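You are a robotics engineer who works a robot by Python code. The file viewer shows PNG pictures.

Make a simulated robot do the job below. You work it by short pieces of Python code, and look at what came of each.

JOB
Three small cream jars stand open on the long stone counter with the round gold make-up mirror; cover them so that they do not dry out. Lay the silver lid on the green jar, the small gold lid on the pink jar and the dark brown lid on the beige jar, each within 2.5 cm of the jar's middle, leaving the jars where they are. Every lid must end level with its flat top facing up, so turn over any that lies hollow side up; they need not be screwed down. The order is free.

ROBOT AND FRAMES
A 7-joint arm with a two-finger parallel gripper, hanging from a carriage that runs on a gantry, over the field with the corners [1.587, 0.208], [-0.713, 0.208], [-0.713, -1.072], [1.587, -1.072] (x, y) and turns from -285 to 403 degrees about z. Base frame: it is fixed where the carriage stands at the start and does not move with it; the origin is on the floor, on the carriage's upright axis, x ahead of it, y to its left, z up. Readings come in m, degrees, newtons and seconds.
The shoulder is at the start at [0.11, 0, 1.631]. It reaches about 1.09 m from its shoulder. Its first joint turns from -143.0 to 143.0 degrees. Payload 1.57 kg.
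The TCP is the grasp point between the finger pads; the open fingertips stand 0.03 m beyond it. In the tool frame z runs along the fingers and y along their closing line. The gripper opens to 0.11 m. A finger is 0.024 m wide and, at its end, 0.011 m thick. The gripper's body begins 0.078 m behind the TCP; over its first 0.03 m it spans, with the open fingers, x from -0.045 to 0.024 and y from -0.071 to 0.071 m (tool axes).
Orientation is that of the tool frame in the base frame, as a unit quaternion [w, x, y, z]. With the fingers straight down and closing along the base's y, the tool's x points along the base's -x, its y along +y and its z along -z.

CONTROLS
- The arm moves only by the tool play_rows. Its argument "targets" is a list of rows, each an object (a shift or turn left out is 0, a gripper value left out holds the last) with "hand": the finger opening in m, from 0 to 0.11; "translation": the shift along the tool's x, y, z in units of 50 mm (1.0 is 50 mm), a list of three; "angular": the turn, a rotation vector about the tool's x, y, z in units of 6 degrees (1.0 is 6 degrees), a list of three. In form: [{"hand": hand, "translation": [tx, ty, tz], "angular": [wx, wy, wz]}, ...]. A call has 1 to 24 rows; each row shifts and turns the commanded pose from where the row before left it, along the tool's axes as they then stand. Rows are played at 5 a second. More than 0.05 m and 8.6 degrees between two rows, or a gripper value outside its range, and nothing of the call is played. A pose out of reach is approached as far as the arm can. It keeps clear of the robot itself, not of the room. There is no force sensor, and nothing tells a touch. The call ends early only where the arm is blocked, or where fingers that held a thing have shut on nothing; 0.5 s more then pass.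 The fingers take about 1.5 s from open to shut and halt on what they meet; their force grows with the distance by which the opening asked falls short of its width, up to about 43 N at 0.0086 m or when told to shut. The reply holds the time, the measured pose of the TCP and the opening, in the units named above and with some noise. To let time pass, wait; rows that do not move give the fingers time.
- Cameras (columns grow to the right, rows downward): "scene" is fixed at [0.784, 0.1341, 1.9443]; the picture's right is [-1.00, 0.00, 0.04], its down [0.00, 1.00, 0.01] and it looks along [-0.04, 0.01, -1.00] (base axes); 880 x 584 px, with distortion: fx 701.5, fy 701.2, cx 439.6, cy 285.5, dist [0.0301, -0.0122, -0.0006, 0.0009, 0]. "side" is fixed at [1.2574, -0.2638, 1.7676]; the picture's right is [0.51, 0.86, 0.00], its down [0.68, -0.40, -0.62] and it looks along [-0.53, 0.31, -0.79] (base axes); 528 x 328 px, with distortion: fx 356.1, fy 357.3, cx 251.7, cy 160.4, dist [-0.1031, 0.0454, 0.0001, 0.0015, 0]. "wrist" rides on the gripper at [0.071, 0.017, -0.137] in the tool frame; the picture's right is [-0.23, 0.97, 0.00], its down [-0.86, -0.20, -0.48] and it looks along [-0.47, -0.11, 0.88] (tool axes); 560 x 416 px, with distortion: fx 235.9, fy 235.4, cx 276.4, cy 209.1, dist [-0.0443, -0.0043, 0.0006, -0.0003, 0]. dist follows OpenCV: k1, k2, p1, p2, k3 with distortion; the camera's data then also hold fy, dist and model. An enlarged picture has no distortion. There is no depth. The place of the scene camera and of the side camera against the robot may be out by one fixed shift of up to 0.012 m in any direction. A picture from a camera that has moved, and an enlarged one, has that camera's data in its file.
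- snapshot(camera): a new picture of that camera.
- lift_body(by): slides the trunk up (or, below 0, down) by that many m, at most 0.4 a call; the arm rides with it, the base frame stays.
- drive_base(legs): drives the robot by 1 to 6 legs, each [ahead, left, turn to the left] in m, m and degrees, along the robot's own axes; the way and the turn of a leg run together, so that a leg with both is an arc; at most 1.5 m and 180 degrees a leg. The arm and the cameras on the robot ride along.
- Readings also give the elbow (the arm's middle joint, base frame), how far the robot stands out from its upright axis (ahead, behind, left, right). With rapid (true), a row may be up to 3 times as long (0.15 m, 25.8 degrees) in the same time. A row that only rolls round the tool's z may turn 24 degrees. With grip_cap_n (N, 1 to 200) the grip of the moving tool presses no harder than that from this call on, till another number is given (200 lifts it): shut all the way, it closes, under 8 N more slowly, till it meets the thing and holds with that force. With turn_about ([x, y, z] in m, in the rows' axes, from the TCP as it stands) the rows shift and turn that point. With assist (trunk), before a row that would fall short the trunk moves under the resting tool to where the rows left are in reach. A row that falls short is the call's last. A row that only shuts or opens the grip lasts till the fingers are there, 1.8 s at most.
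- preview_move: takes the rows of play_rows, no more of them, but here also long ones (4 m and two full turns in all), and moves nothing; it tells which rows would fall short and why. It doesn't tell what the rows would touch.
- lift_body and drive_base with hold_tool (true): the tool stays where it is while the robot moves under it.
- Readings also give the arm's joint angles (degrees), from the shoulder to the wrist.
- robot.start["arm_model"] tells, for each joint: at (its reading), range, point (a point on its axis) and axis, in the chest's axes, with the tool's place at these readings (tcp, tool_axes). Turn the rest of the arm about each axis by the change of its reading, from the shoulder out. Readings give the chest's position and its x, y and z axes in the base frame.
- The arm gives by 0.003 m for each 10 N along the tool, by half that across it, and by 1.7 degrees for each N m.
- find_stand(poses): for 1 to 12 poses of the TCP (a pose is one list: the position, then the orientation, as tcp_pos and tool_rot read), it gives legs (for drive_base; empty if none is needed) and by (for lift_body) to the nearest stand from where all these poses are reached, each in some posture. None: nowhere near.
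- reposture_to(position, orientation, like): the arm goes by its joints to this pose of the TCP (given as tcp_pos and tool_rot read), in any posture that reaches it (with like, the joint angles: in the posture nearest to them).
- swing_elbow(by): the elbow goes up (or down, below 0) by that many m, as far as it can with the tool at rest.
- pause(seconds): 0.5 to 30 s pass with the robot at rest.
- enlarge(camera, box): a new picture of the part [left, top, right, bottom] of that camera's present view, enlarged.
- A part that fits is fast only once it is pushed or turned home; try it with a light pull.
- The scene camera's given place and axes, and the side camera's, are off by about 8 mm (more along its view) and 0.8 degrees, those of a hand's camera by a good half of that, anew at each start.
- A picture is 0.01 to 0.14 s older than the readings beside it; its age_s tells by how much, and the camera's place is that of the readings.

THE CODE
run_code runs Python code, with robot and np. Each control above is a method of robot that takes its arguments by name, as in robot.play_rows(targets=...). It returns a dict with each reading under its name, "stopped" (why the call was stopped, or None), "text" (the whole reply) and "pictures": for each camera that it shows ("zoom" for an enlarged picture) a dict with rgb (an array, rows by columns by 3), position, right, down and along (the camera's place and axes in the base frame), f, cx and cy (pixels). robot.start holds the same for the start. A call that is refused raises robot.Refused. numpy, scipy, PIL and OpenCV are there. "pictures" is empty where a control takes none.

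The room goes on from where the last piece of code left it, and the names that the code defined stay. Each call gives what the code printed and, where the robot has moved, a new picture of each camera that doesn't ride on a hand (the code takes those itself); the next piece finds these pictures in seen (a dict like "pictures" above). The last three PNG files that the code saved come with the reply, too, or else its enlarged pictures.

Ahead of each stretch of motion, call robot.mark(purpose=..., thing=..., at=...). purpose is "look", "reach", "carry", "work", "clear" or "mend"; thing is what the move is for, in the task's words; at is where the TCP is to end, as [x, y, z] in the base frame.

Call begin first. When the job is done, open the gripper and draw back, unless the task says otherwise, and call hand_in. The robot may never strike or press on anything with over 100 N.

Request:
begin()

```text
The code runs in /workdir/runs/start0.
t: 0.0
tcp_pos: [0.6346, -0.3585, 1.0705]
tool_rot: [0.0, 0.0, 1.0, -0.001]
grip_width: 0.1101
joint angles: [-3.8, 28.1, 25.5, -1.1, 4.5, -27.4, -47.6]
elbow: [0.4938, -0.2074, 1.4147]
trunk travel left (down, up): [-0.484, 0.111]
robot x, y, heading: [-0.0007, 0.0005, 0.0]
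stands out: [0.7, 0.14, 0.124, 0.429]
chest position: [-0.0, -0.0002, 1.5453]
chest axes: [[1.0, 0.0, 0.0], [0.0, 1.0, 0.0], [0.0, 0.0, 1.0]]
at 0 s; pictures: scene, side
```

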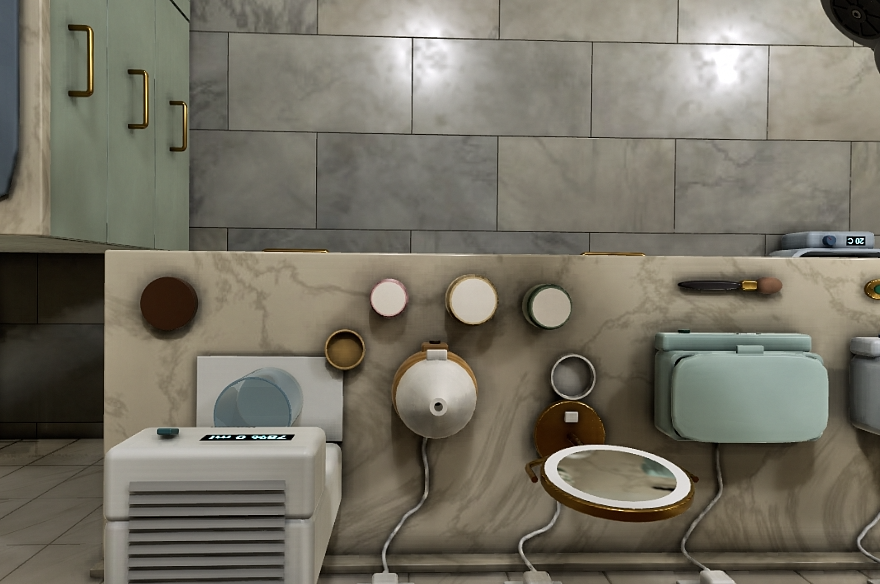

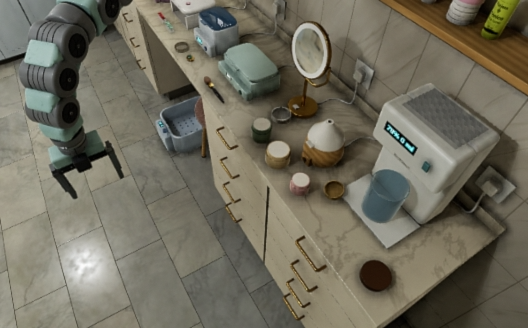

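```python
from PIL import Image
s=robot.start
print({k:v for k,v in s.items() if k not in('pictures',)})
def save(p,name,sc=1):
    im=Image.fromarray(np.asarray(p['rgb']).astype('uint8'))
    if sc!=1: im=im.resize((int(im.width*sc),int(im.height*sc)),Image.LANCZOS)
    im.save(name)
def info(p): return {k:(np.round(v,4).tolist() if k!='rgb' and not isinstance(v,str) else (v if isinstance(v,str) else np.shape(v))) for k,v in p.items()}
for k,p in s['pictures'].items(): print(k,info(p))
z1=robot.enlarge(camera='scene',box=[310,255,510,390])['pictures']['zoom'];print(info(z1))
z2=robot.enlarge(camera='scene',box=[480,265,680,445])['pictures']['zoom']
z3=robot.enlarge(camera='side',box=[230,90,370,210])['pictures']['zoom']
save(z1,'z1.png');save(z2,'z2.png');save(z3,'z3.png')
```

```text
{'stopped': None, 'text': 't: 0.0\ntcp_pos: [0.6346, -0.3585, 1.0705]\ntool_rot: [0.0, 0.0, 1.0, -0.001]\ngrip_width: 0.1101\njoint angles: [-3.8, 28.1, 25.5, -1.1, 4.5, -27.4, -47.6]\nelbow: [0.4938, -0.2074, 1.4147]\ntrunk travel left (down, up): [-0.484, 0.111]\nrobot x, y, heading: [-0.0007, 0.0005, 0.0]\nstands out: [0.7, 0.14, 0.124, 0.429]\nchest position: [-0.0, -0.0002, 1.5453]\nchest axes: [[1.0, 0.0, 0.0], [0.0, 1.0, 0.0], [0.0, 0.0, 1.0]]', 't': 0.0, 'tcp_pos': [0.6346, -0.3585, 1.0705], 'tool_rot': [0.0, 0.0, 1.0, -0.001], 'grip_width': 0.1101, 'joint angles': [-3.8, 28.1, 25.5, -1.1, 4.5, -27.4, -47.6], 'elbow': [0.4938, -0.2074, 1.4147], 'trunk travel left (down, up)': [-0.484, 0.111], 'robot x, y, heading': [-0.0007, 0.0005, 0.0], 'stands out': [0.7, 0.14, 0.124, 0.429], 'chest position': [-0.0, -0.0002, 1.5453], 'chest axes': [[1.0, 0.0, 0.0], [0.0, 1.0, 0.0], [0.0, 0.0, 1.0]], 'arm_model': {'at': [-3.79, 28.09, 25.47, -1.09, 4.49, -27.36, -47.63], 'range': [[-141.0, 141.0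], [-24.0, 37.0], [-36.0, 36.0], [-17.0, 37.0], [-164.0, 164.0], [-39.0, 39.0], [-172.0, 172.0]], 'point': [[0.11, 0.0, 0.085], [0.1946, 0.0056, -0.0937], [0.3195, -0.0142, -0.1061], [0.4951, -0.2052, -0.1298], [0.5386, -0.2529, -0.1388], [0.634, -0.3576, -0.2425], [0.634, -0.3576, -0.3025]], 'axis': [[0.0, 0.0, -1.0], [0.1983, -2.9934, 0.0], [-0.1993, -0.0132, -1.99], [-2.9172, -2.7192, 0.3102], [0.6674, -0.7318, -0.1381], [-2.2165, -2.0216, 0.0001], [-0.0002, 0.0001, -1.0]], 'slides': [False, False, False, False, False, False, False], 'tcp': [0.634, -0.3575, -0.4755], 'tool_axes': [[-1.0, 0.0, 0.0002], [0.0, 1.0, 0.0001], [-0.0002, 0.0001, -1.0]]}}
scene {'position': [0.784, 0.1341, 1.9443], 'right': [-0.999, 0.0001, 0.0436], 'down': [0.0005, 1.0, 0.0083], 'along': [-0.0436, 0.0083, -0.999], 'f': 701.5, 'cx': 439.6, 'cy': 285.5, 'fy': 701.2, 'dist': [0.0301, -0.0122, -0.0006, 0.0009, 0.0], 'model': 'radial', 'age_s': 0.092, 'rgb': (584, 880, 3)}
wrist {'position': [0.5628, -0.3412, 1.2076], 'right': [0.228, 0.9737, -0.0014], 'down': [0.8558, -0.1996, 0.4771], 'along': [0.4644, -0.11, -0.8788], 'f': 235.9, 'cx': 276.4, 'cy': 209.1, 'fy': 235.4, 'dist': [-0.0443, -0.0043, 0.0006, -0.0003, 0.0], 'model': 'radial', 'age_s': 0.052, 'rgb': (416, 560, 3)}
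side {'position': [1.2574, -0.2638, 1.7676], 'right': [0.5058, 0.8627, 0.0], 'down': [0.6775, -0.3972, -0.619], 'along': [-0.534, 0.3131, -0.7854], 'f': 356.1, 'cx': 251.7, 'cy': 160.4, 'fy': 357.3, 'dist': [-0.1031, 0.0454, 0.0001, 0.0015, 0.0], 'model': 'radial', 'age_s': 0.061, 'rgb': (328, 528, 3)}
{'position': [0.784, 0.1341, 1.9443], 'right': [-0.999, 0.0001, 0.0436], 'down': [0.0005, 1.0, 0.0083], 'along': [-0.0436, 0.0083, -0.999], 'f': 3014.1, 'cx': 567.1, 'cy': 131.0, 'age_s': 0.092, 'rgb': (580, 880, 3)}
at 0 s; pictures: z1.png, z2.png, z3.png
```

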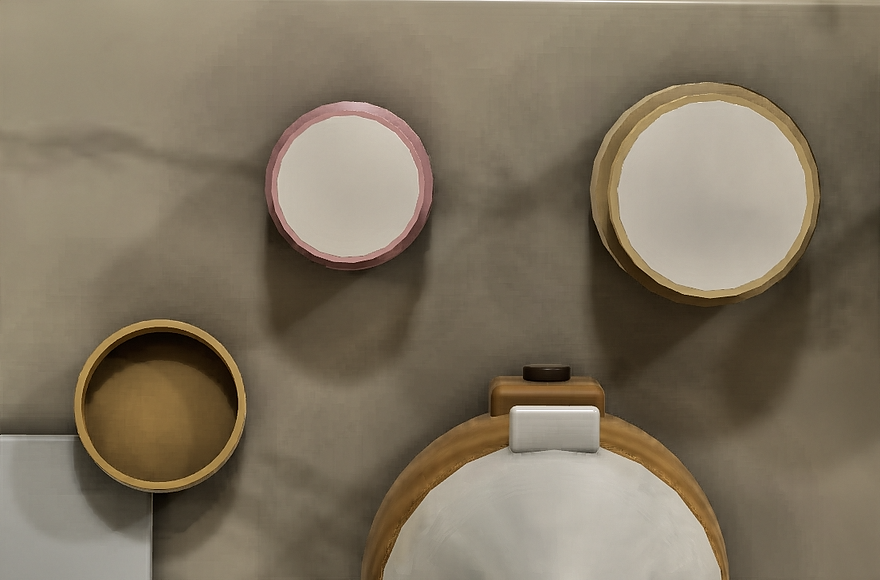

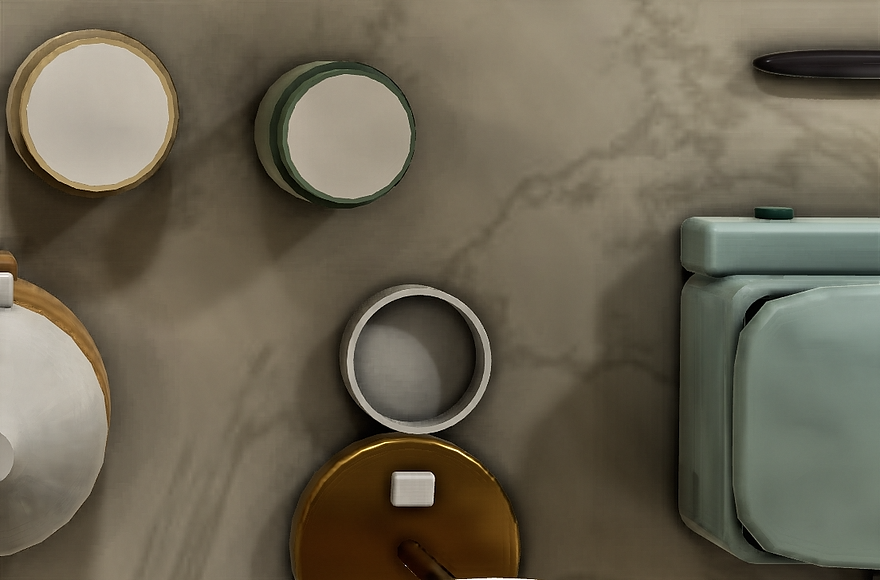

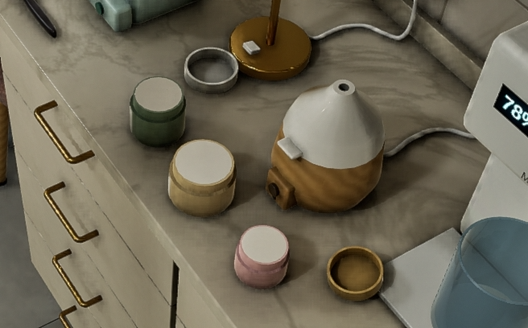

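```python
Z={}
def zoom(cam,box):
    return robot.enlarge(camera=cam,box=box)['pictures']['zoom']
boxes={'scene':{'brown':[95,255,241,352],'goldpink':[300,272,446,380],'beigegreen':[435,255,585,355],'silver':[500,330,646,427]},
'side':{'brown':[332,248,420,303],'goldpink':[275,160,363,215],'beigegreen':[230,112,322,172],'silver':[240,90,328,145]}}
for c in boxes:
    for k,b in boxes[c].items():
        Z[c,k]=zoom(c,b)
def tile(ims,cols,name):
    ims=[Image.fromarray(np.asarray(i).astype('uint8')) if not isinstance(i,Image.Image) else i for i in ims]
    w=max(i.width for i in ims);h=max(i.height for i in ims)
    rows=(len(ims)+cols-1)//cols
    T=Image.new('RGB',(w*cols,h*rows))
    for n,i in enumerate(ims): T.paste(i,((n%cols)*w,(n//cols)*h))
    T.save(name);print(name,w,h)
tile([Z['side',k]['rgb'] for k in boxes['side']],2,'a.png')
tile([Z['scene',k]['rgb'] for k in boxes['scene']],2,'b.png')
save(robot.start['pictures']['wrist'],'w.png',2)
```

```text
a.png 528 328
b.png 880 580
at 0 s; pictures: a.png, b.png, w.png
```

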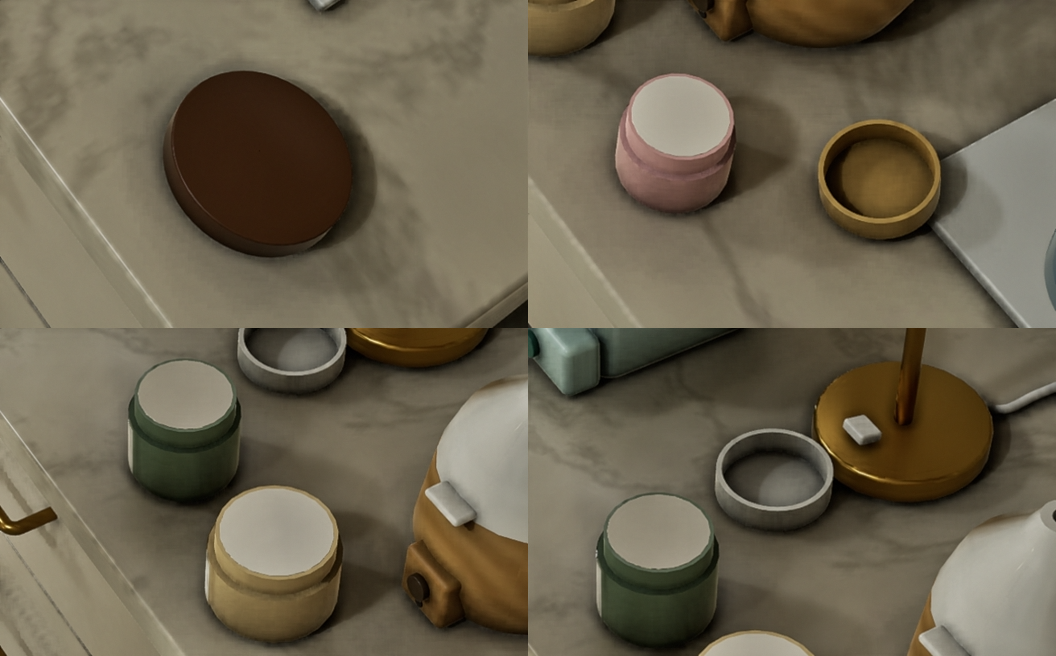

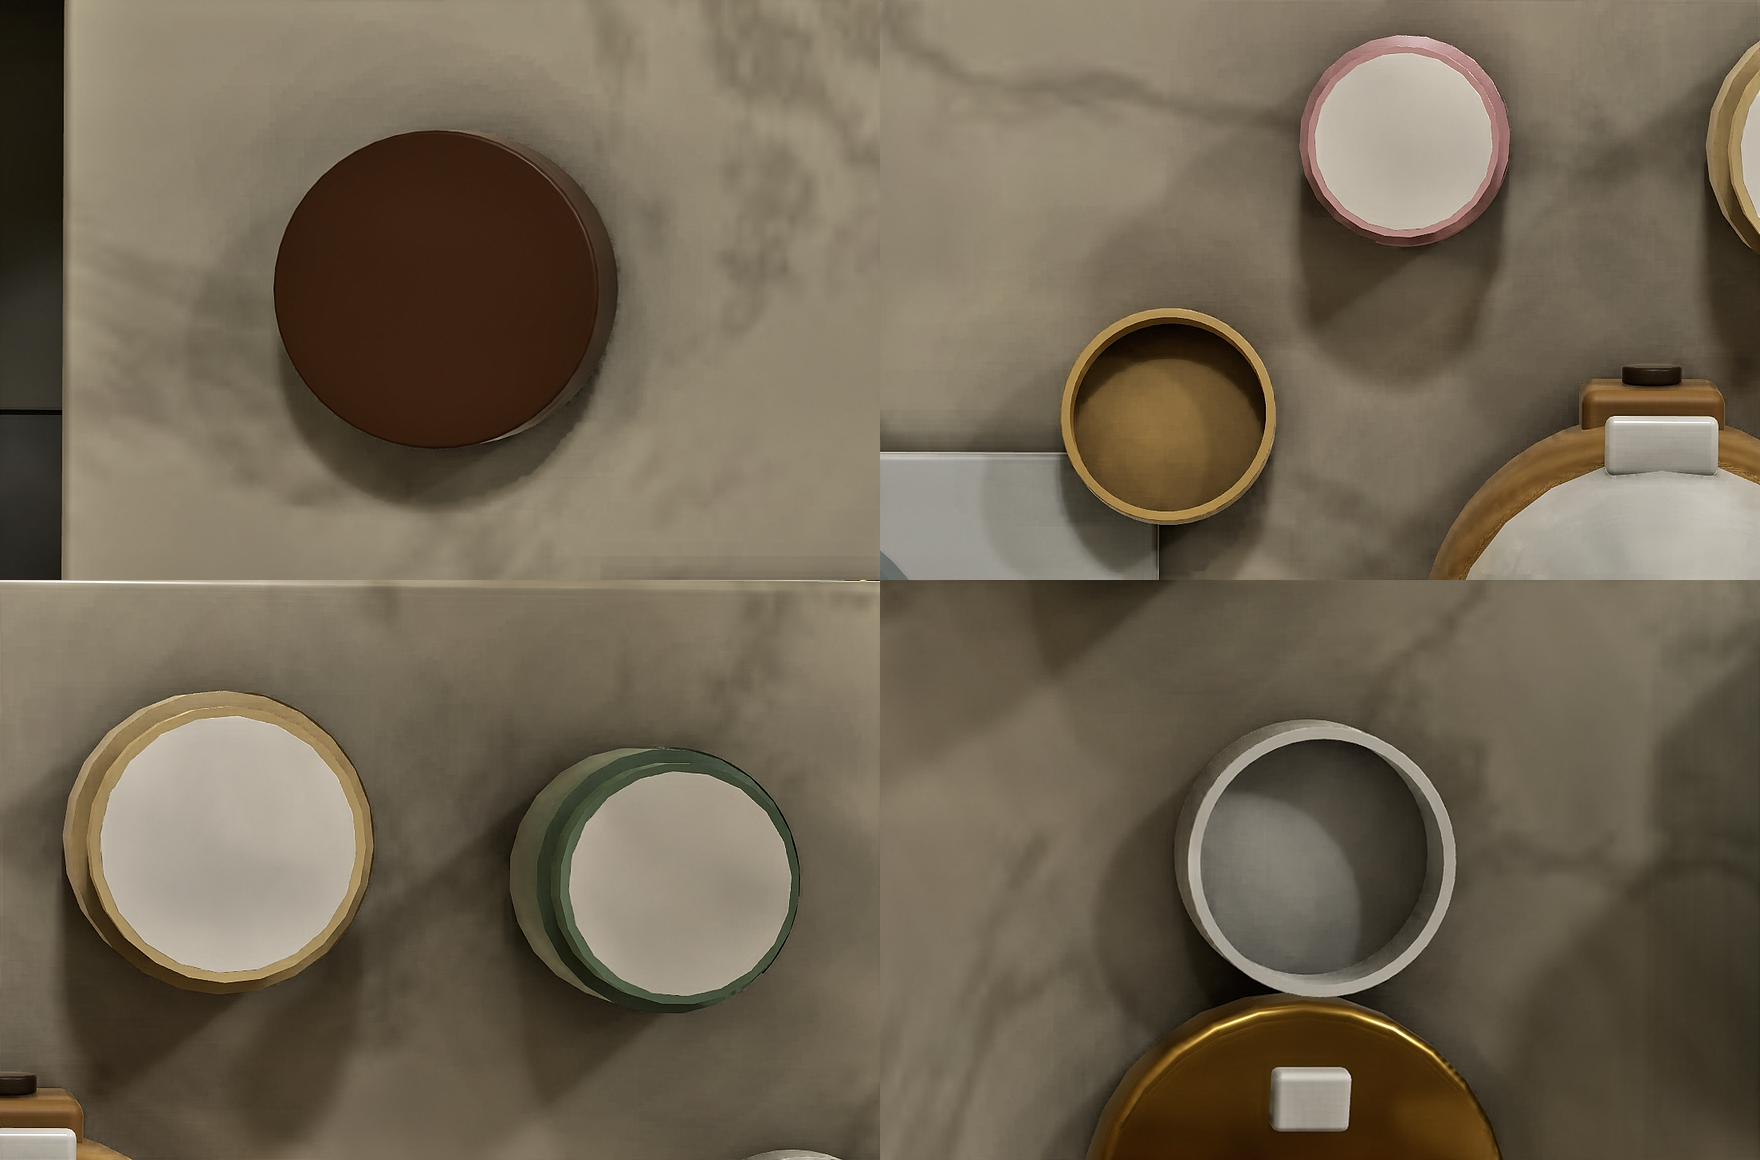

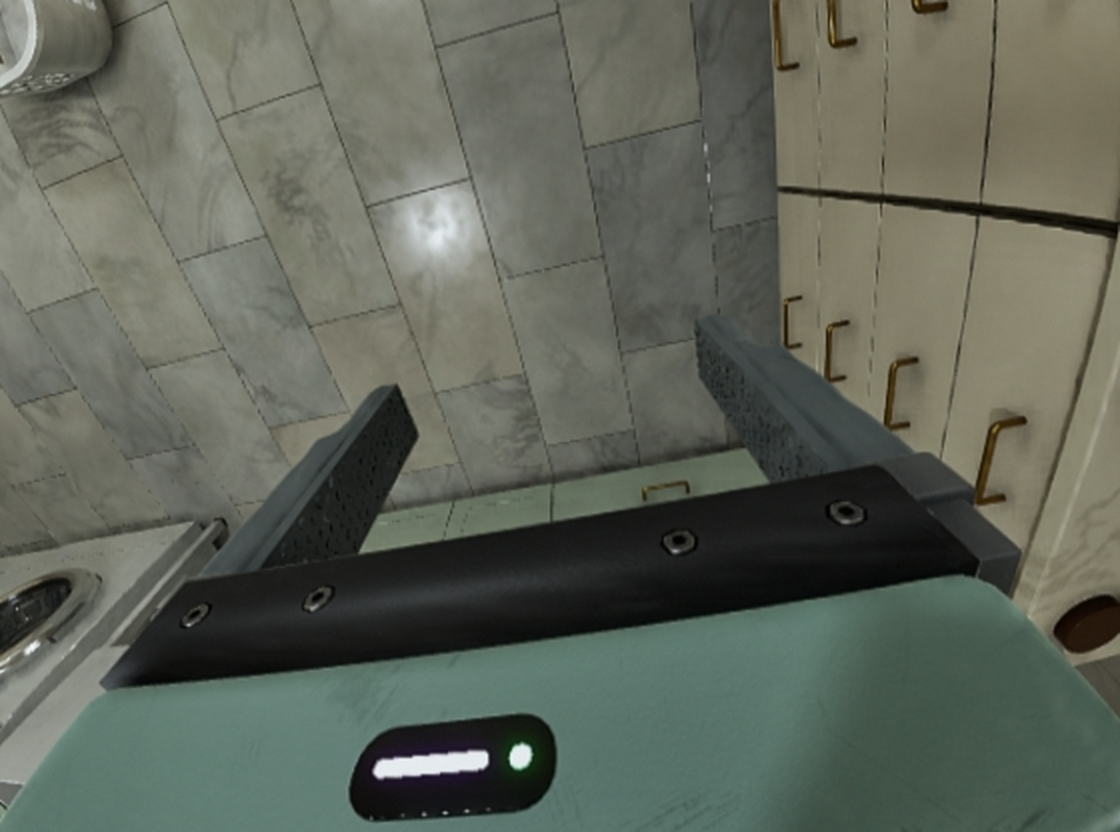

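```python
import cv2
from scipy.spatial.transform import Rotation as Rot
from scipy.optimize import least_squares
np.set_printoptions(precision=4,suppress=True,linewidth=160)
def ray(p,u,v):
    fy=p.get('fy',p['f'])
    if p.get('dist') is not None:
        K=np.array([[p['f'],0,p['cx']],[0,fy,p['cy']],[0,0,1.]])
        x,y=cv2.undistortPoints(np.array([[[u,v]]],float),K,np.array(p['dist'],float))[0,0]
    else: x,y=(u-p['cx'])/p['f'],(v-p['cy'])/fy
    d=np.array(p['right'])*x+np.array(p['down'])*y+np.array(p['along'])
    return np.array(p['position'],float),d/np.linalg.norm(d)
def proj(p,X):
    X=np.atleast_2d(X)-np.array(p['position'])
    c=np.c_[X@np.array(p['right']),X@np.array(p['down']),X@np.array(p['along'])]
    x=c[:,0]/c[:,2];y=c[:,1]/c[:,2]
    if p.get('dist') is not None:
        k1,k2,p1,p2,k3=p['dist'];r2=x*x+y*y;f=1+k1*r2+k2*r2*r2+k3*r2**3
        x,y=x*f+2*p1*x*y+p2*(r2+2*x*x),y*f+p1*(r2+2*y*y)+2*p2*x*y
    return np.c_[p['f']*x+p['cx'],p.get('fy',p['f'])*y+p['cy']]
def onz(p,u,v,z):
    o,d=ray(p,u,v);return o+d*(z-o[2])/d[2]
def tri(*rays):
    A=np.zeros((3,3));b=np.zeros(3)
    for o,d in rays:
        M=np.eye(3)-np.outer(d,d);A+=M;b+=M@o
    X=np.linalg.solve(A,b)
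    return X,[float(np.round(np.linalg.norm(np.cross(X-o,d)),4)) for o,d in rays]
obs={'brown':('brown',(436,289),(262,158),322),
'pink':('goldpink',(1403-880,141),(681-528,115),190),
'gold':('goldpink',(1168-880,415),(880-528,171),214),
'beige':('beigegreen',(228,844-580),(277,532-328),277),
'green':('beigegreen',(680,883-580),(186,397-328),240),
'silver':('silver',(1322-880,862-580),(774-528,469-328),269)}
for k,(b,a,c,dpx) in obs.items():
    X,e=tri(ray(Z['scene',b],*a),ray(Z['side',b],*c))
    p=Z['scene',b]
    print(k,X,e,'dia',dpx/p['f']*((X-p['position'])@np.array(p['along'])))
X,e=tri(ray(Z['scene','silver'],1315-880,1099-580),ray(Z['side','silver'],862-528,427-328));print('button',X,e)
S0=robot.start['pictures']
print(tri(ray(S0['scene'],197,356),ray(S0['side'],387,247)))
print(tri(ray(S0['scene'],438,406),ray(z3,344,87)))
print(tri(ray(S0['scene'],617,476),ray(S0['side'],311,50)))
```

```text
brown [1.1398 0.17   0.8928] [0.0014, 0.0014] dia 0.0793400898484794
pink [0.8141 0.1615 0.9203] [0.0004, 0.0004] dia 0.05150923824725804
gold [0.8797 0.2379 0.8979] [0.0005, 0.0005] dia 0.05916171473757544
beige [0.6905 0.1644 0.9279] [0.0, 0.0] dia 0.0694023193418441
green [0.5766 0.1741 0.9299] [0.0003, 0.0003] dia 0.06030799882297167
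silver [0.5349 0.2808 0.8918] [0.0012, 0.0012] dia 0.06815083613355788
button [0.539  0.3394 0.901 ] [0.0009, 0.0009]
(array([1.0972, 0.2475, 0.8922]), [0.0008, 0.0008])
(array([0.7462, 0.2993, 1.0289]), [0.0, 0.0])
(array([0.54  , 0.3668, 1.1258]), [0.0014, 0.0014])
at 0 s; pictures: none, as the robot has not moved
```

```python
from scipy.ndimage import map_coordinates, gaussian_filter
def circ(c,r,a,n=(0,0,1)):
    n=np.array(n,float);n/=np.linalg.norm(n)
    e1=np.cross([0,1,0],n) if abs(n[1])<0.9 else np.cross([0,0,1],n)
    e1/=np.linalg.norm(e1);e2=np.cross(n,e1)
    return np.array(c)+r*(np.outer(np.cos(a),e1)+np.outer(np.sin(a),e2))
A360=np.linspace(0,2*np.pi,120,endpoint=False)
def overlay(p,curves,sc=2,crop=None,col=(0,255,0)):
    im=cv2.resize(np.asarray(p['rgb']).astype('uint8'),None,fx=sc,fy=sc,interpolation=cv2.INTER_CUBIC)
    cols=[(0,255,0),(255,0,0),(0,200,255),(255,255,0),(255,0,255)]
    for i,C in enumerate(curves):
        for u,v in proj(p,C):
            if abs(u)<5000 and abs(v)<5000: cv2.circle(im,(int(round((u+.5)*sc-.5)),int(round((v+.5)*sc-.5))),1,cols[i%5],-1)
    if crop is not None:
        l,t,r,b=[int(x*sc) for x in crop];im=im[t:b,l:r]
    return im
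def edges(p,c,r,a=A360,n=(0,0,1),w=6,sig=0.8):
    im=np.asarray(p['rgb']).astype(float);im=np.stack([gaussian_filter(im[...,i],sig) for i in range(3)],-1)
    P=proj(p,circ(c,r,a,n));T=proj(p,circ(c,r,a+1e-3,n))-P
    N=np.c_[T[:,1],-T[:,0]];N/=np.linalg.norm(N,axis=1)[:,None]
    t=np.arange(-w,w+.01,.25);out=[]
    for q,m in zip(P,N):
        pts=q+np.outer(t,m)
        if pts.min()<1 or pts[:,0].max()>im.shape[1]-2 or pts[:,1].max()>im.shape[0]-2: continue
        v=np.stack([map_coordinates(im[...,i],[pts[:,1],pts[:,0]],order=1) for i in range(3)],-1)
        g=gaussian_filter(np.linalg.norm(np.gradient(v,axis=0),axis=1),2);k=g.argmax()
        if 0<k<len(t)-1: out.append(pts[k])
    return np.array(out)
def rays(p,E):
    E=np.asarray(E,float);fy=p.get('fy',p['f'])
    if p.get('dist') is not None:
        K=np.array([[p['f'],0,p['cx']],[0,fy,p['cy']],[0,0,1.]])
        xy=cv2.undistortPointsIter(E[:,None,:],K,np.array(p['dist'],float),None,None,(3,50,1e-9))[:,0]
    else: xy=np.c_[(E[:,0]-p['cx'])/p['f'],(E[:,1]-p['cy'])/fy]
    return np.array(p['position'],float),np.outer(xy[:,0],p['right'])+np.outer(xy[:,1],p['down'])+np.array(p['along'])
def cres(p,E,c,r,n=(0,0,1)):
    o,D=rays(p,E);n=np.array(n,float)
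    X=o+D*(((np.array(c)-o)@n)/(D@n))[:,None]
    return np.linalg.norm(X-c,axis=1)-r
def fitc(ps,c,r,ws=(6,3),a=A360):
    x=np.r_[c,r]
    for w in ws:
        Es=[edges(p,x[:3],x[3],a=a,w=w*(1 if p['f']>3000 else .6)) for p in ps]
        sol=least_squares(lambda x:np.concatenate([cres(p,E,x[:3],x[3]) for p,E in zip(ps,Es)]),x,loss='soft_l1',f_scale=0.0002);x=sol.x
    return x,np.median(abs(sol.fun)),Es
G={'brown':([1.1398,.17,.8928],.0397),'pink':([.8141,.1615,.9203],.024),'gold':([.8797,.2379,.8979],.0267),'beige':([.6905,.1644,.9279],.032),'green':([.5766,.1741,.9299],.028),'silver':([.5349,.2808,.8918],.031)}
F={};EE={}
for k,(c,r) in G.items():
    b=obs[k][0];x,e,Es=fitc([Z['scene',b],Z['side',b]],c,r);F[k]=x;EE[k]=Es;print(k,x,e)
ims=[]
for k,rb in (('brown',.0397),('pink',.0286),('gold',.0296),('beige',.038),('green',.0335),('silver',.034)):
    p=Z['side',obs[k][0]];c=F[k][:3];u,v=proj(p,c)[0]
    ims.append(overlay(p,[circ(c,F[k][3],A360),circ([c[0],c[1],.875],rb,A360)],sc=3,crop=[max(0,u-105),max(0,v-95),u+105,v+125]))
tile(ims,3,'a.png')
```

```text
brown [1.1392 0.1701 0.8946 0.0396] 0.0002354080311139685
pink [0.814  0.1619 0.921  0.0247] 0.00023973028813002728
gold [0.8795 0.2372 0.8973 0.0269] 0.000126986624091132
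beige [0.6905 0.1641 0.9291 0.032 ] 0.00018108772656746236
green [0.577  0.1743 0.9308 0.0281] 0.00011698031143782955
silver [0.5359 0.2815 0.8922 0.0312] 7.417136059799725e-05
a.png 630 660
at 0 s; pictures: a.png
```

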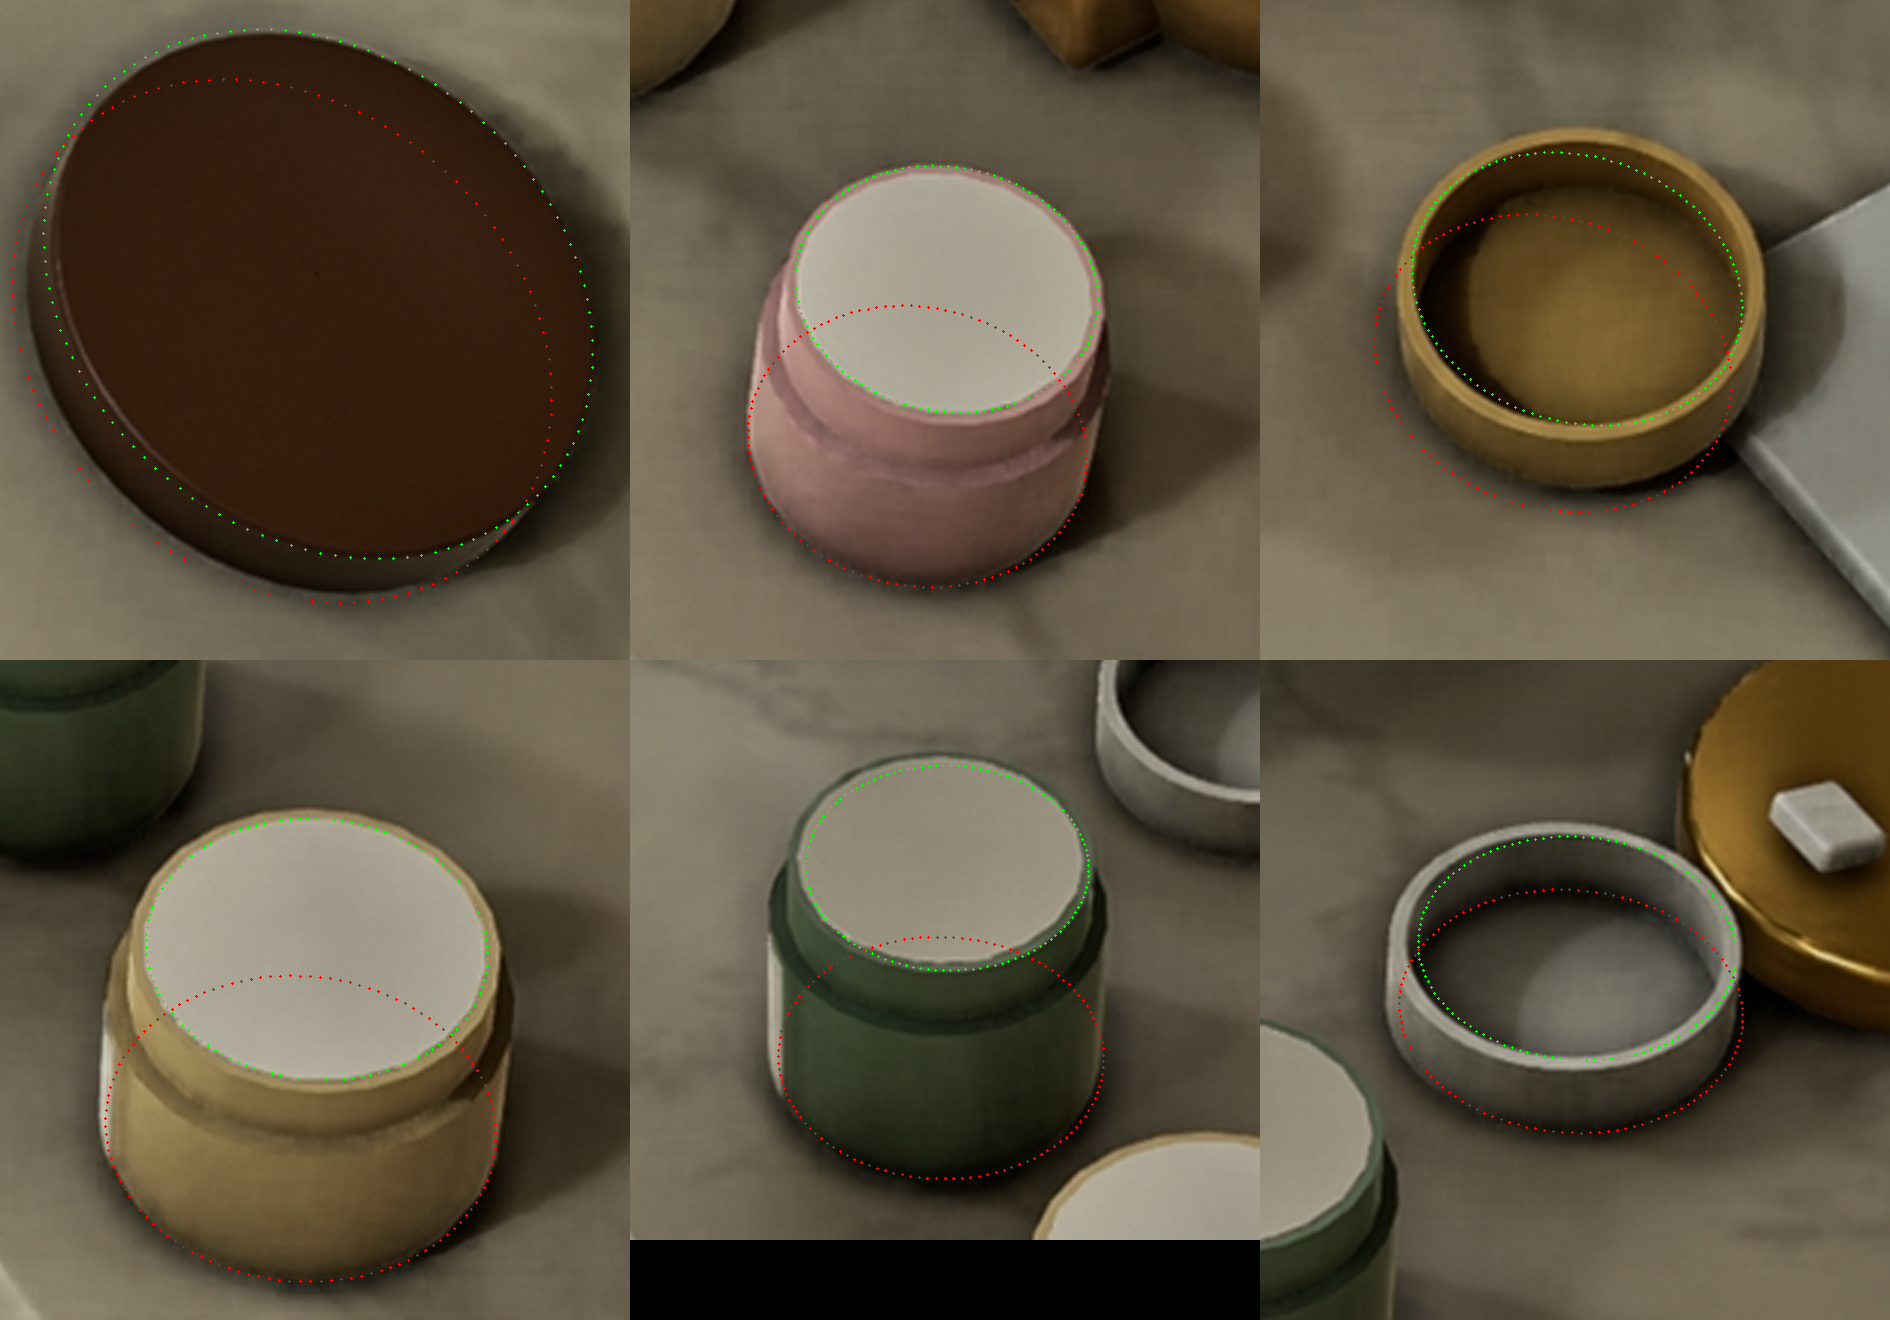

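```python
def nrm(a,b): 
    n=np.array([a,b,1.]);return n/np.linalg.norm(n)
# obstacles
zs=zoom('scene',[505,420,725,565]);zd=zoom('side',[250,10,400,125])
save(zs,'a.png');save(zd,'b.png',2)
zg=zoom('side',[0,60,200,210]);save(zg,'c.png',2)
for u,v in ((110,251),(400,253),(700,256)): print('edge',onz(S0['scene'],u,v,.875))
print('tray corner',onz(Z['scene','goldpink'],1158-880,452,.88))
print('disp top',tri(ray(S0['scene'],167,433),ray(S0['side'],427,167)))
print('cup',tri(ray(S0['scene'],250,412),ray(S0['side'],391,184)))
print('box',onz(S0['scene'],655,333,.92),onz(S0['scene'],678,286,.88))
AM=robot.start['arm_model']
q0=np.array(AM['at']);RG=np.array(AM['range']);PT=np.array(AM['point']);AX=np.array(AM['axis'])
def fk(q,pts=False):
    R=np.eye(3);t=np.zeros(3);P=[]
    for i in range(7):
        P.append(R@PT[i]+t)
        Ri=Rot.from_rotvec(AX[i]*np.radians(q[i]-q0[i])).as_matrix()
        t=t+R@(PT[i]-Ri@PT[i]);R=R@Ri
    p=R@np.array(AM['tcp'])+t;Rt=R@np.array(AM['tool_axes']).T
    return (p,Rt,np.array(P)) if pts else (p,Rt)
def Rl(lean,yaw=0):
    # lean>0: hand on the -y side, fingers pointing to +y ; camera on the -y / under side
    R0=np.array([[0,-1,0],[-1,0,0],[0,0,-1.]]).T
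    return Rot.from_euler('z',yaw,degrees=True).as_matrix()@Rot.from_euler('x',lean,degrees=True).as_matrix()@R0
def quat(R): 
    q=Rot.from_matrix(R).as_quat();return [float(q[3]),*map(float,q[:3])]
def mat(q): return Rot.from_quat([q[1],q[2],q[3],q[0]]).as_matrix()
print(Rl(90))
keys=[([1.14,.17,.91],0),([.69,.164,.96],0),([.88,.237,.91],-5),([.92,.14,.91],80),([.92,.16,.925],-15),([.814,.145,.93],75),([.535,.28,.91],5),([.47,.14,.907],95),([.47,.16,.93],-15),([.577,.155,.94],75)]
print(robot.find_stand(poses=[list(p)+quat(Rl(l)) for p,l in keys]))
```

```text
edge [1.2281 0.0916 0.875 ]
edge [0.7976 0.0935 0.875 ]
edge [0.3353 0.0977 0.875 ]
tray corner [0.8838 0.2496 0.88  ]
disp top (array([1.0518, 0.3042, 1.1546]), [0.0007, 0.0007])
cup (array([0.9936, 0.309 , 1.0126]), [0.0014, 0.0014])
box [0.4209 0.213  0.92  ] [0.3713 0.144  0.88  ]
[[ 0. -1.  0.]
 [-0.  0.  1.]
 [-1.  0. -0.]]
{'stopped': None, 'text': 'legs: [[0.45, -0.15, 0.0]]\nby: -0.1', 'legs': [[0.45, -0.15, 0.0]], 'by': -0.1, 'pictures': {}}
at 0 s; pictures: scene, side, a.png, b.png, c.png
```

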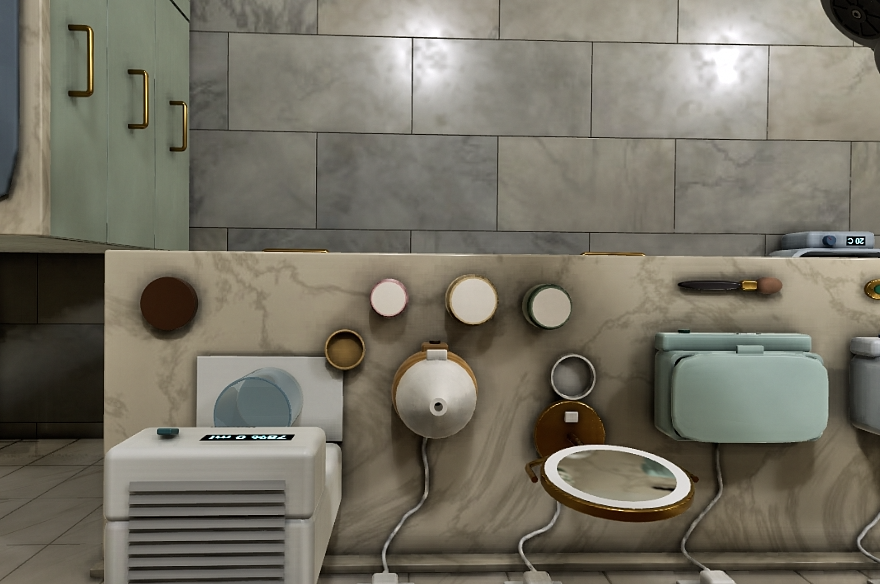

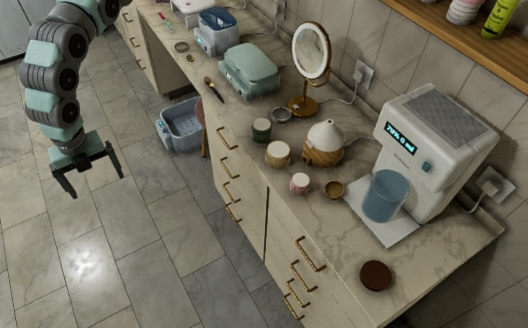

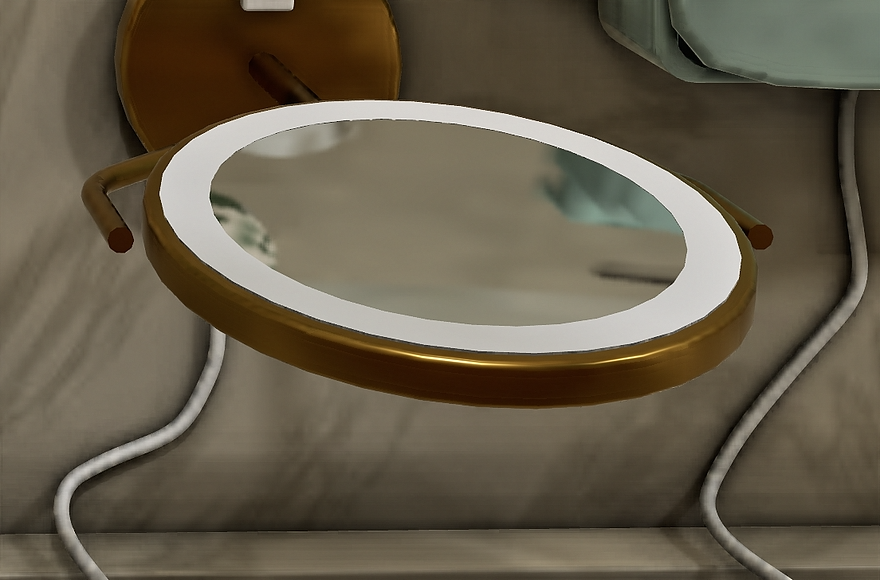

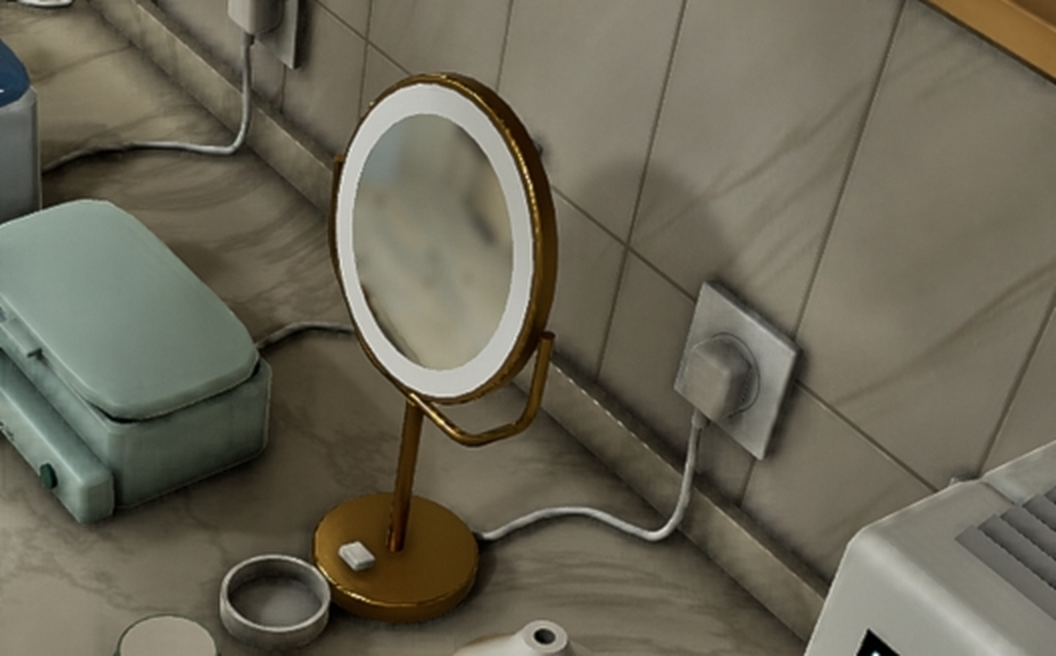

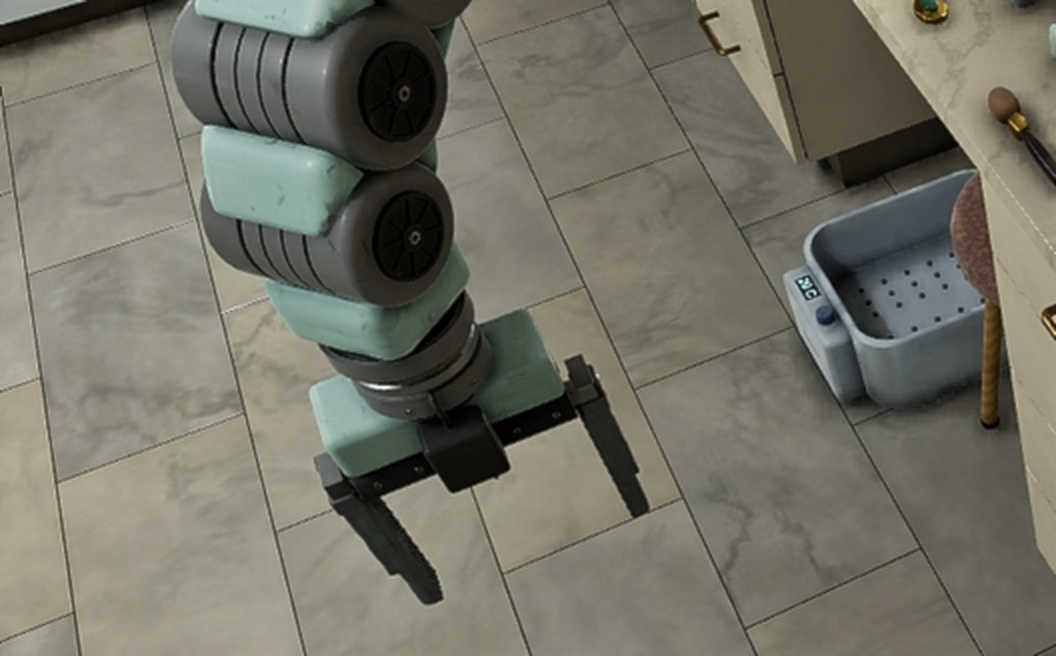

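```python
MID=RG.mean(1);HALF=(RG[:,1]-RG[:,0])/2
def ik(p,R,base,qi,wm=0.02,wq=0.02):
    Rb=Rot.from_euler('z',base[2],degrees=True).as_matrix();c=np.array([base[0],base[1],base[3]])
    pc=Rb.T@(np.array(p)-c);Rc=Rb.T@R
    def f(q):
        a,B=fk(q)
        return np.r_[(a-pc)*30,Rot.from_matrix(B@Rc.T).as_rotvec()*10,wm*((q-MID)/HALF)**3*3,wq*(q-qi)/HALF]
    s=least_squares(f,np.clip(qi,RG[:,0]+.1,RG[:,1]-.1),bounds=(RG[:,0],RG[:,1]),max_nfev=40,x_scale=HALF)
    return s.x,np.linalg.norm(s.fun[:6])
keys=[([1.14,.17,.91],0),([.69,.164,.98],0),([.88,.237,.91],9),([.92,.15,.95],50),([.92,.14,.905],93),([.92,.16,.925],-5),([.814,.145,.92],85),([.535,.28,.91],6),([.47,.15,.95],50),([.47,.14,.907],96),([.47,.16,.93],-10),([.577,.155,.94],80)]
import time;t0=time.time()
for bx,by,dz in [(.45,-.15,-.1),(.5,-.3,-.1),(.55,-.35,-.1),(.6,-.4,-.1),(.6,-.4,-.2),(.7,-.45,-.2),(.6,-.35,0)]:
    hd=np.degrees(np.arctan2(.1-by,1.14-bx))+29.5
    base=(bx,by,hd,1.5453+dz);q=q0.copy();print(np.round(base,2))
    for p,l in keys:
        q,e=ik(p,Rl(l),base,q);print('  ',p,l,np.round(q),round(e,3),round(abs((q-MID)/HALF).max(),2))
    if time.time()-t0>50:break
```

```text
[ 0.45 -0.15 49.42  1.45]
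   [1.14, 0.17, 0.91] 0 [ 14.  26.   8.   1.   4. -27. -72.] 0.0 0.69
   [0.69, 0.164, 0.98] 0 [-49.  34.  36. -17. -26. -13. -39.] 3.849 1.0
   [0.88, 0.237, 0.91] 9 [-23.  32.  32. -17.   7.  -8. -88.] 0.002 1.0
   [0.92, 0.15, 0.95] 50 [   3.   27.   36.  -17.   54.  -23. -163.] 1.031 1.0
   [0.92, 0.14, 0.905] 93 [  82.   15.  -10.   -7.   69.  -29. -158.] 0.004 0.92
   [0.92, 0.16, 0.925] -5 [ 48.  33. -28. -14.   6. -14. -37.] 0.001 0.89
   [0.814, 0.145, 0.92] 85 [ 125.   10.  -23.  -10.   33.  -20. -149.] 0.001 0.88
   [0.535, 0.28, 0.91] 6 [  85.   -3.  -28.  -16.   53.   26. -147.] 0.001 0.95
   [0.47, 0.15, 0.95] 50 [  8.   3. -20. -17.   1.  34. -54.] 4.11 1.0
   [0.47, 0.14, 0.907] 96 [ 17.   4. -10. -17. -60.  38. -58.] 0.003 1.0
   [0.47, 0.16, 0.93] -10 [  90.   -7.  -19.  -17.   42.   35. -143.] 1.104 1.0
   [0.577, 0.155, 0.94] 80 [  1.   7.  -5. -17. -41.  39. -35.] 2.546 1.0
[ 0.5  -0.3  61.51  1.45]
   [1.14, 0.17, 0.91] 0 [ 21.  24.   4.   5.   2. -30. -57.] 0.62 0.77
   [0.69, 0.164, 0.98] 0 [ 30.  37. -36. -17.  37. -12. -20.] 0.828 1.0
   [0.88, 0.237, 0.91] 9 [ 42.  30. -26.  -9.   4. -14. -22.] 0.001 0.76
   [0.92, 0.15, 0.95] 50 [  99.   22.  -35.  -11.   60.   -8. -117.] 0.001 0.97
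   [0.92, 0.14, 0.905] 93 [  98.    6.  -18.    3.   53.  -27. -135.] 0.0 0.79
   [0.92, 0.16, 0.925] -5 [ 48.  30. -27.  -9.  -1. -20. -22.] 0.001 0.78
   [0.814, 0.145, 0.92] 85 [ 128.    5.  -23.   -9.   32.  -16. -151.] 0.001 0.9
   [0.535, 0.28, 0.91] 6 [  46.    7.  -35.   -5.  103.   20. -152.] 0.001 0.99
   [0.47, 0.15, 0.95] 50 [ 55.   5. -32. -17.  18.  22. -80.] 1.548 1.0
   [0.47, 0.14, 0.907] 96 [ 52.   3. -18. -14. -57.  27. -54.] 0.001 0.89
   [0.47, 0.16, 0.93] -10 [  82.  -10.  -27.   -8.   50.   30. -155.] 0.0 0.9
   [0.577, 0.155, 0.94] 80 [ 70.   7. -25. -17. -40.  21. -55.] 1.267 1.0
[ 0.55 -0.35 66.83  1.45]
   [1.14, 0.17, 0.91] 0 [ 22.  24.   4.   5.   2. -30. -52.] 0.445 0.77
   [0.69, 0.164, 0.98] 0 [ 24.  37. -32. -17.  33. -12. -12.] 0.383 1.0
   [0.88, 0.237, 0.91] 9 [ 40.  29. -25.  -9.   1. -15. -15.] 0.0 0.75
   [0.92, 0.15, 0.95] 50 [ 101.   20.  -36.  -11.   60.   -6. -116.] 0.002 1.0
   [0.92, 0.14, 0.905] 93 [ 105.    4.  -19.    2.   49.  -25. -139.] 0.001 0.81
   [0.92, 0.16, 0.925] -5 [ 50.  29. -28.  -7.  -3. -22. -15.] 0.001 0.79
   [0.814, 0.145, 0.92] 85 [ 90.  13. -30. -14. -57.  16. -21.] 0.002 0.9
   [0.535, 0.28, 0.91] 6 [  29.   18.  -33.   -7.  132.   16. -140.] 0.001 0.91
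   [0.47, 0.15, 0.95] 50 [ 59.   6. -35. -17.  22.  22. -80.] 0.023 1.0
   [0.47, 0.14, 0.907] 96 [ 56.   1. -21. -11. -57.  24. -51.] 0.0 0.77
   [0.47, 0.16, 0.93] -10 [  38.    1.  -36.    1.   97.   27. -157.] 0.017 1.0
   [0.577, 0.155, 0.94] 80 [ 69.   7. -28. -17. -29.  22. -59.] 0.185 1.0
[ 0.6  -0.4  72.3   1.45]
   [1.14, 0.17, 0.91] 0 [ 22.  24.   4.   5.   2. -30. -47.] 0.422 0.77
   [0.69, 0.164, 0.98] 0 [ 19.  37. -28. -16.  27. -13.  -3.] 0.002 0.99
   [0.88, 0.237, 0.91] 9 [ 39.  29. -24.  -7.  -2. -17.  -8.] 0.0 0.73
   [0.92, 0.15, 0.95] 50 [ 100.   19.  -36.  -11.   63.   -3. -118.] 0.002 1.0
   [0.92, 0.14, 0.905] 93 [  96.    0.  -18.    9.   52.  -27. -130.] 0.002 0.75
   [0.92, 0.16, 0.925] -5 [ 49.  14. -30.  13. -45. -38. -34.] 0.001 0.97
   [0.814, 0.145, 0.92] 85 [  53.   -3.   -9.   22.   71.  -23. -100.] 0.001 0.59
   [0.535, 0.28, 0.91] 6 [  3.  14. -27.  14. -39. -35.   6.] 0.001 0.89
   [0.47, 0.15, 0.95] 50 [-41.   2. -24.  33. -51. -24. -10.] 0.001 0.84
   [0.47, 0.14, 0.907] 96 [-23.  -3. -15.  21.  -8.   7. -22.] 0.0 0.42
   [0.47, 0.16, 0.93] -10 [  7.  11. -36.  14. -54. -39.  11.] 0.002 1.0
   [0.577, 0.155, 0.94] 80 [ -18.   -4.  -20.   23. -117.    0.   76.] 0.001 0.71
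[ 0.6  -0.4  72.3   1.35]
   [1.14, 0.17, 0.91] 0 [ 15.  29.   9.   1.   1. -30. -50.] 0.0 0.77
   [0.69, 0.164, 0.98] 0 [  0.  37. -12. -17.  13. -16.  -5.] 2.175 1.0
   [0.88, 0.237, 0.91] 9 [ 31.  35. -19. -12.  16. -16. -20.] 0.001 0.94
   [0.92, 0.15, 0.95] 50 [  83.   33.  -36.  -17.  119.  -13. -139.] 1.783 1.0
   [0.92, 0.14, 0.905] 93 [ 126.    5.  -27.   -7.   46.  -16. -150.] 0.001 0.89
   [0.92, 0.16, 0.925] -5 [ 46.  36. -27.  -9.  13. -23. -17.] 0.001 0.95
   [0.814, 0.145, 0.92] 85 [ 141.    1.  -23.  -15.   44.   -6. -172.] 0.036 1.0
   [0.535, 0.28, 0.91] 6 [ 141.  -24.   -7.    1.    3.   20. -172.] 1.198 1.0
   [0.47, 0.15, 0.95] 50 [  91.   -8.  -28.  -17.   10.   23. -122.] 0.001 1.0
   [0.47, 0.14, 0.907] 96 [ 72.  -2. -26. -14. -50.  22. -68.] 0.001 0.87
   [0.47, 0.16, 0.93] -10 [ 141.  -24.   -3.   -0.    5.   28. -165.] 0.172 1.0
   [0.577, 0.155, 0.94] 80 [ 79.   5. -36. -17. -12.  20. -71.] 0.375 1.0
[ 0.7  -0.45 80.84  1.35]
   [1.14, 0.17, 0.91] 0 [  3.  30.  18.  -2.  -0. -28. -48.] 0.0 0.78
   [0.69, 0.164, 0.98] 0 [-11.  37.  -4. -17.   4. -16.   6.] 1.6 1.0
   [0.88, 0.237, 0.91] 9 [ 14.  35.  -7. -14.   8. -14. -14.] 0.001 0.94
   [0.92, 0.15, 0.95] 50 [ 56.  34. -36. -17.  -8.   8.  21.] 1.631 1.0
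   [0.92, 0.14, 0.905] 93 [ 72.  20. -30. -15. -26.  23. -17.] 0.001 0.93
   [0.92, 0.16, 0.925] -5 [ 44.  35. -26.  -9.  13. -24.  -7.] 0.001 0.95
   [0.814, 0.145, 0.92] 85 [ 67.  21. -36. -17.  -3.  23. -26.] 0.046 1.0
   [0.535, 0.28, 0.91] 6 [   5.   23.  -22.   -1.  162.   22. -147.] 0.001 0.99
   [0.47, 0.15, 0.95] 50 [ -25.    7.  -19.   23.  128.   21. -164.] 0.001 0.95
   [0.47, 0.14, 0.907] 96 [-31.   1.  -9.  22.  63.   7. -84.] 0.0 0.49
   [0.47, 0.16, 0.93] -10 [   1.   20.  -25.    3.  164.   30. -141.] 0.001 1.0
   [0.577, 0.155, 0.94] 80 [ 90.  -2. -31. -14. -22.  17. -86.] 0.002 0.89
[ 0.6  -0.35 69.31  1.55]
   [1.14, 0.17, 0.91] 0 [ 21.  21.   4.   5.   4. -27. -49.] 0.63 0.68
   [0.69, 0.164, 0.98] 0 [ 17.  30. -29. -16.   1.  -9.  20.] 0.001 0.97
   [0.88, 0.237, 0.91] 9 [ 36.  24. -22.  -7. -15. -13.  -5.] 0.0 0.63
   [0.92, 0.15, 0.95] 50 [ 69.  22. -28. -14. -27.   8. -14.] 0.001 0.9
   [0.92, 0.14, 0.905] 93 [ 49.   9.  -9.  -0. -69.  22.  18.] 0.0 0.57
   [0.92, 0.16, 0.925] -5 [ 40.  25. -22.  -8. -15. -18.  -8.] 0.0 0.66
   [0.814, 0.145, 0.92] 85 [ 74.   9. -20. -10. -66.  18. -17.] 0.001 0.73
   [0.535, 0.28, 0.91] 6 [  12.   17.  -23.   -7.  130.   12. -133.] 0.001 0.79
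   [0.47, 0.15, 0.95] 50 [ 48.   3. -27. -12.   9.  19. -75.] 0.001 0.81
   [0.47, 0.14, 0.907] 96 [-15.   2. -13.   6.  -6.  22. -23.] 0.0 0.55
   [0.47, 0.16, 0.93] -10 [  19.   10.  -29.   -4.  125.   20. -137.] 0.0 0.8
   [0.577, 0.155, 0.94] 80 [ 54.   5. -21. -11. -38.  21. -47.] 0.0 0.78
at 0 s; pictures: none, as the robot has not moved
```

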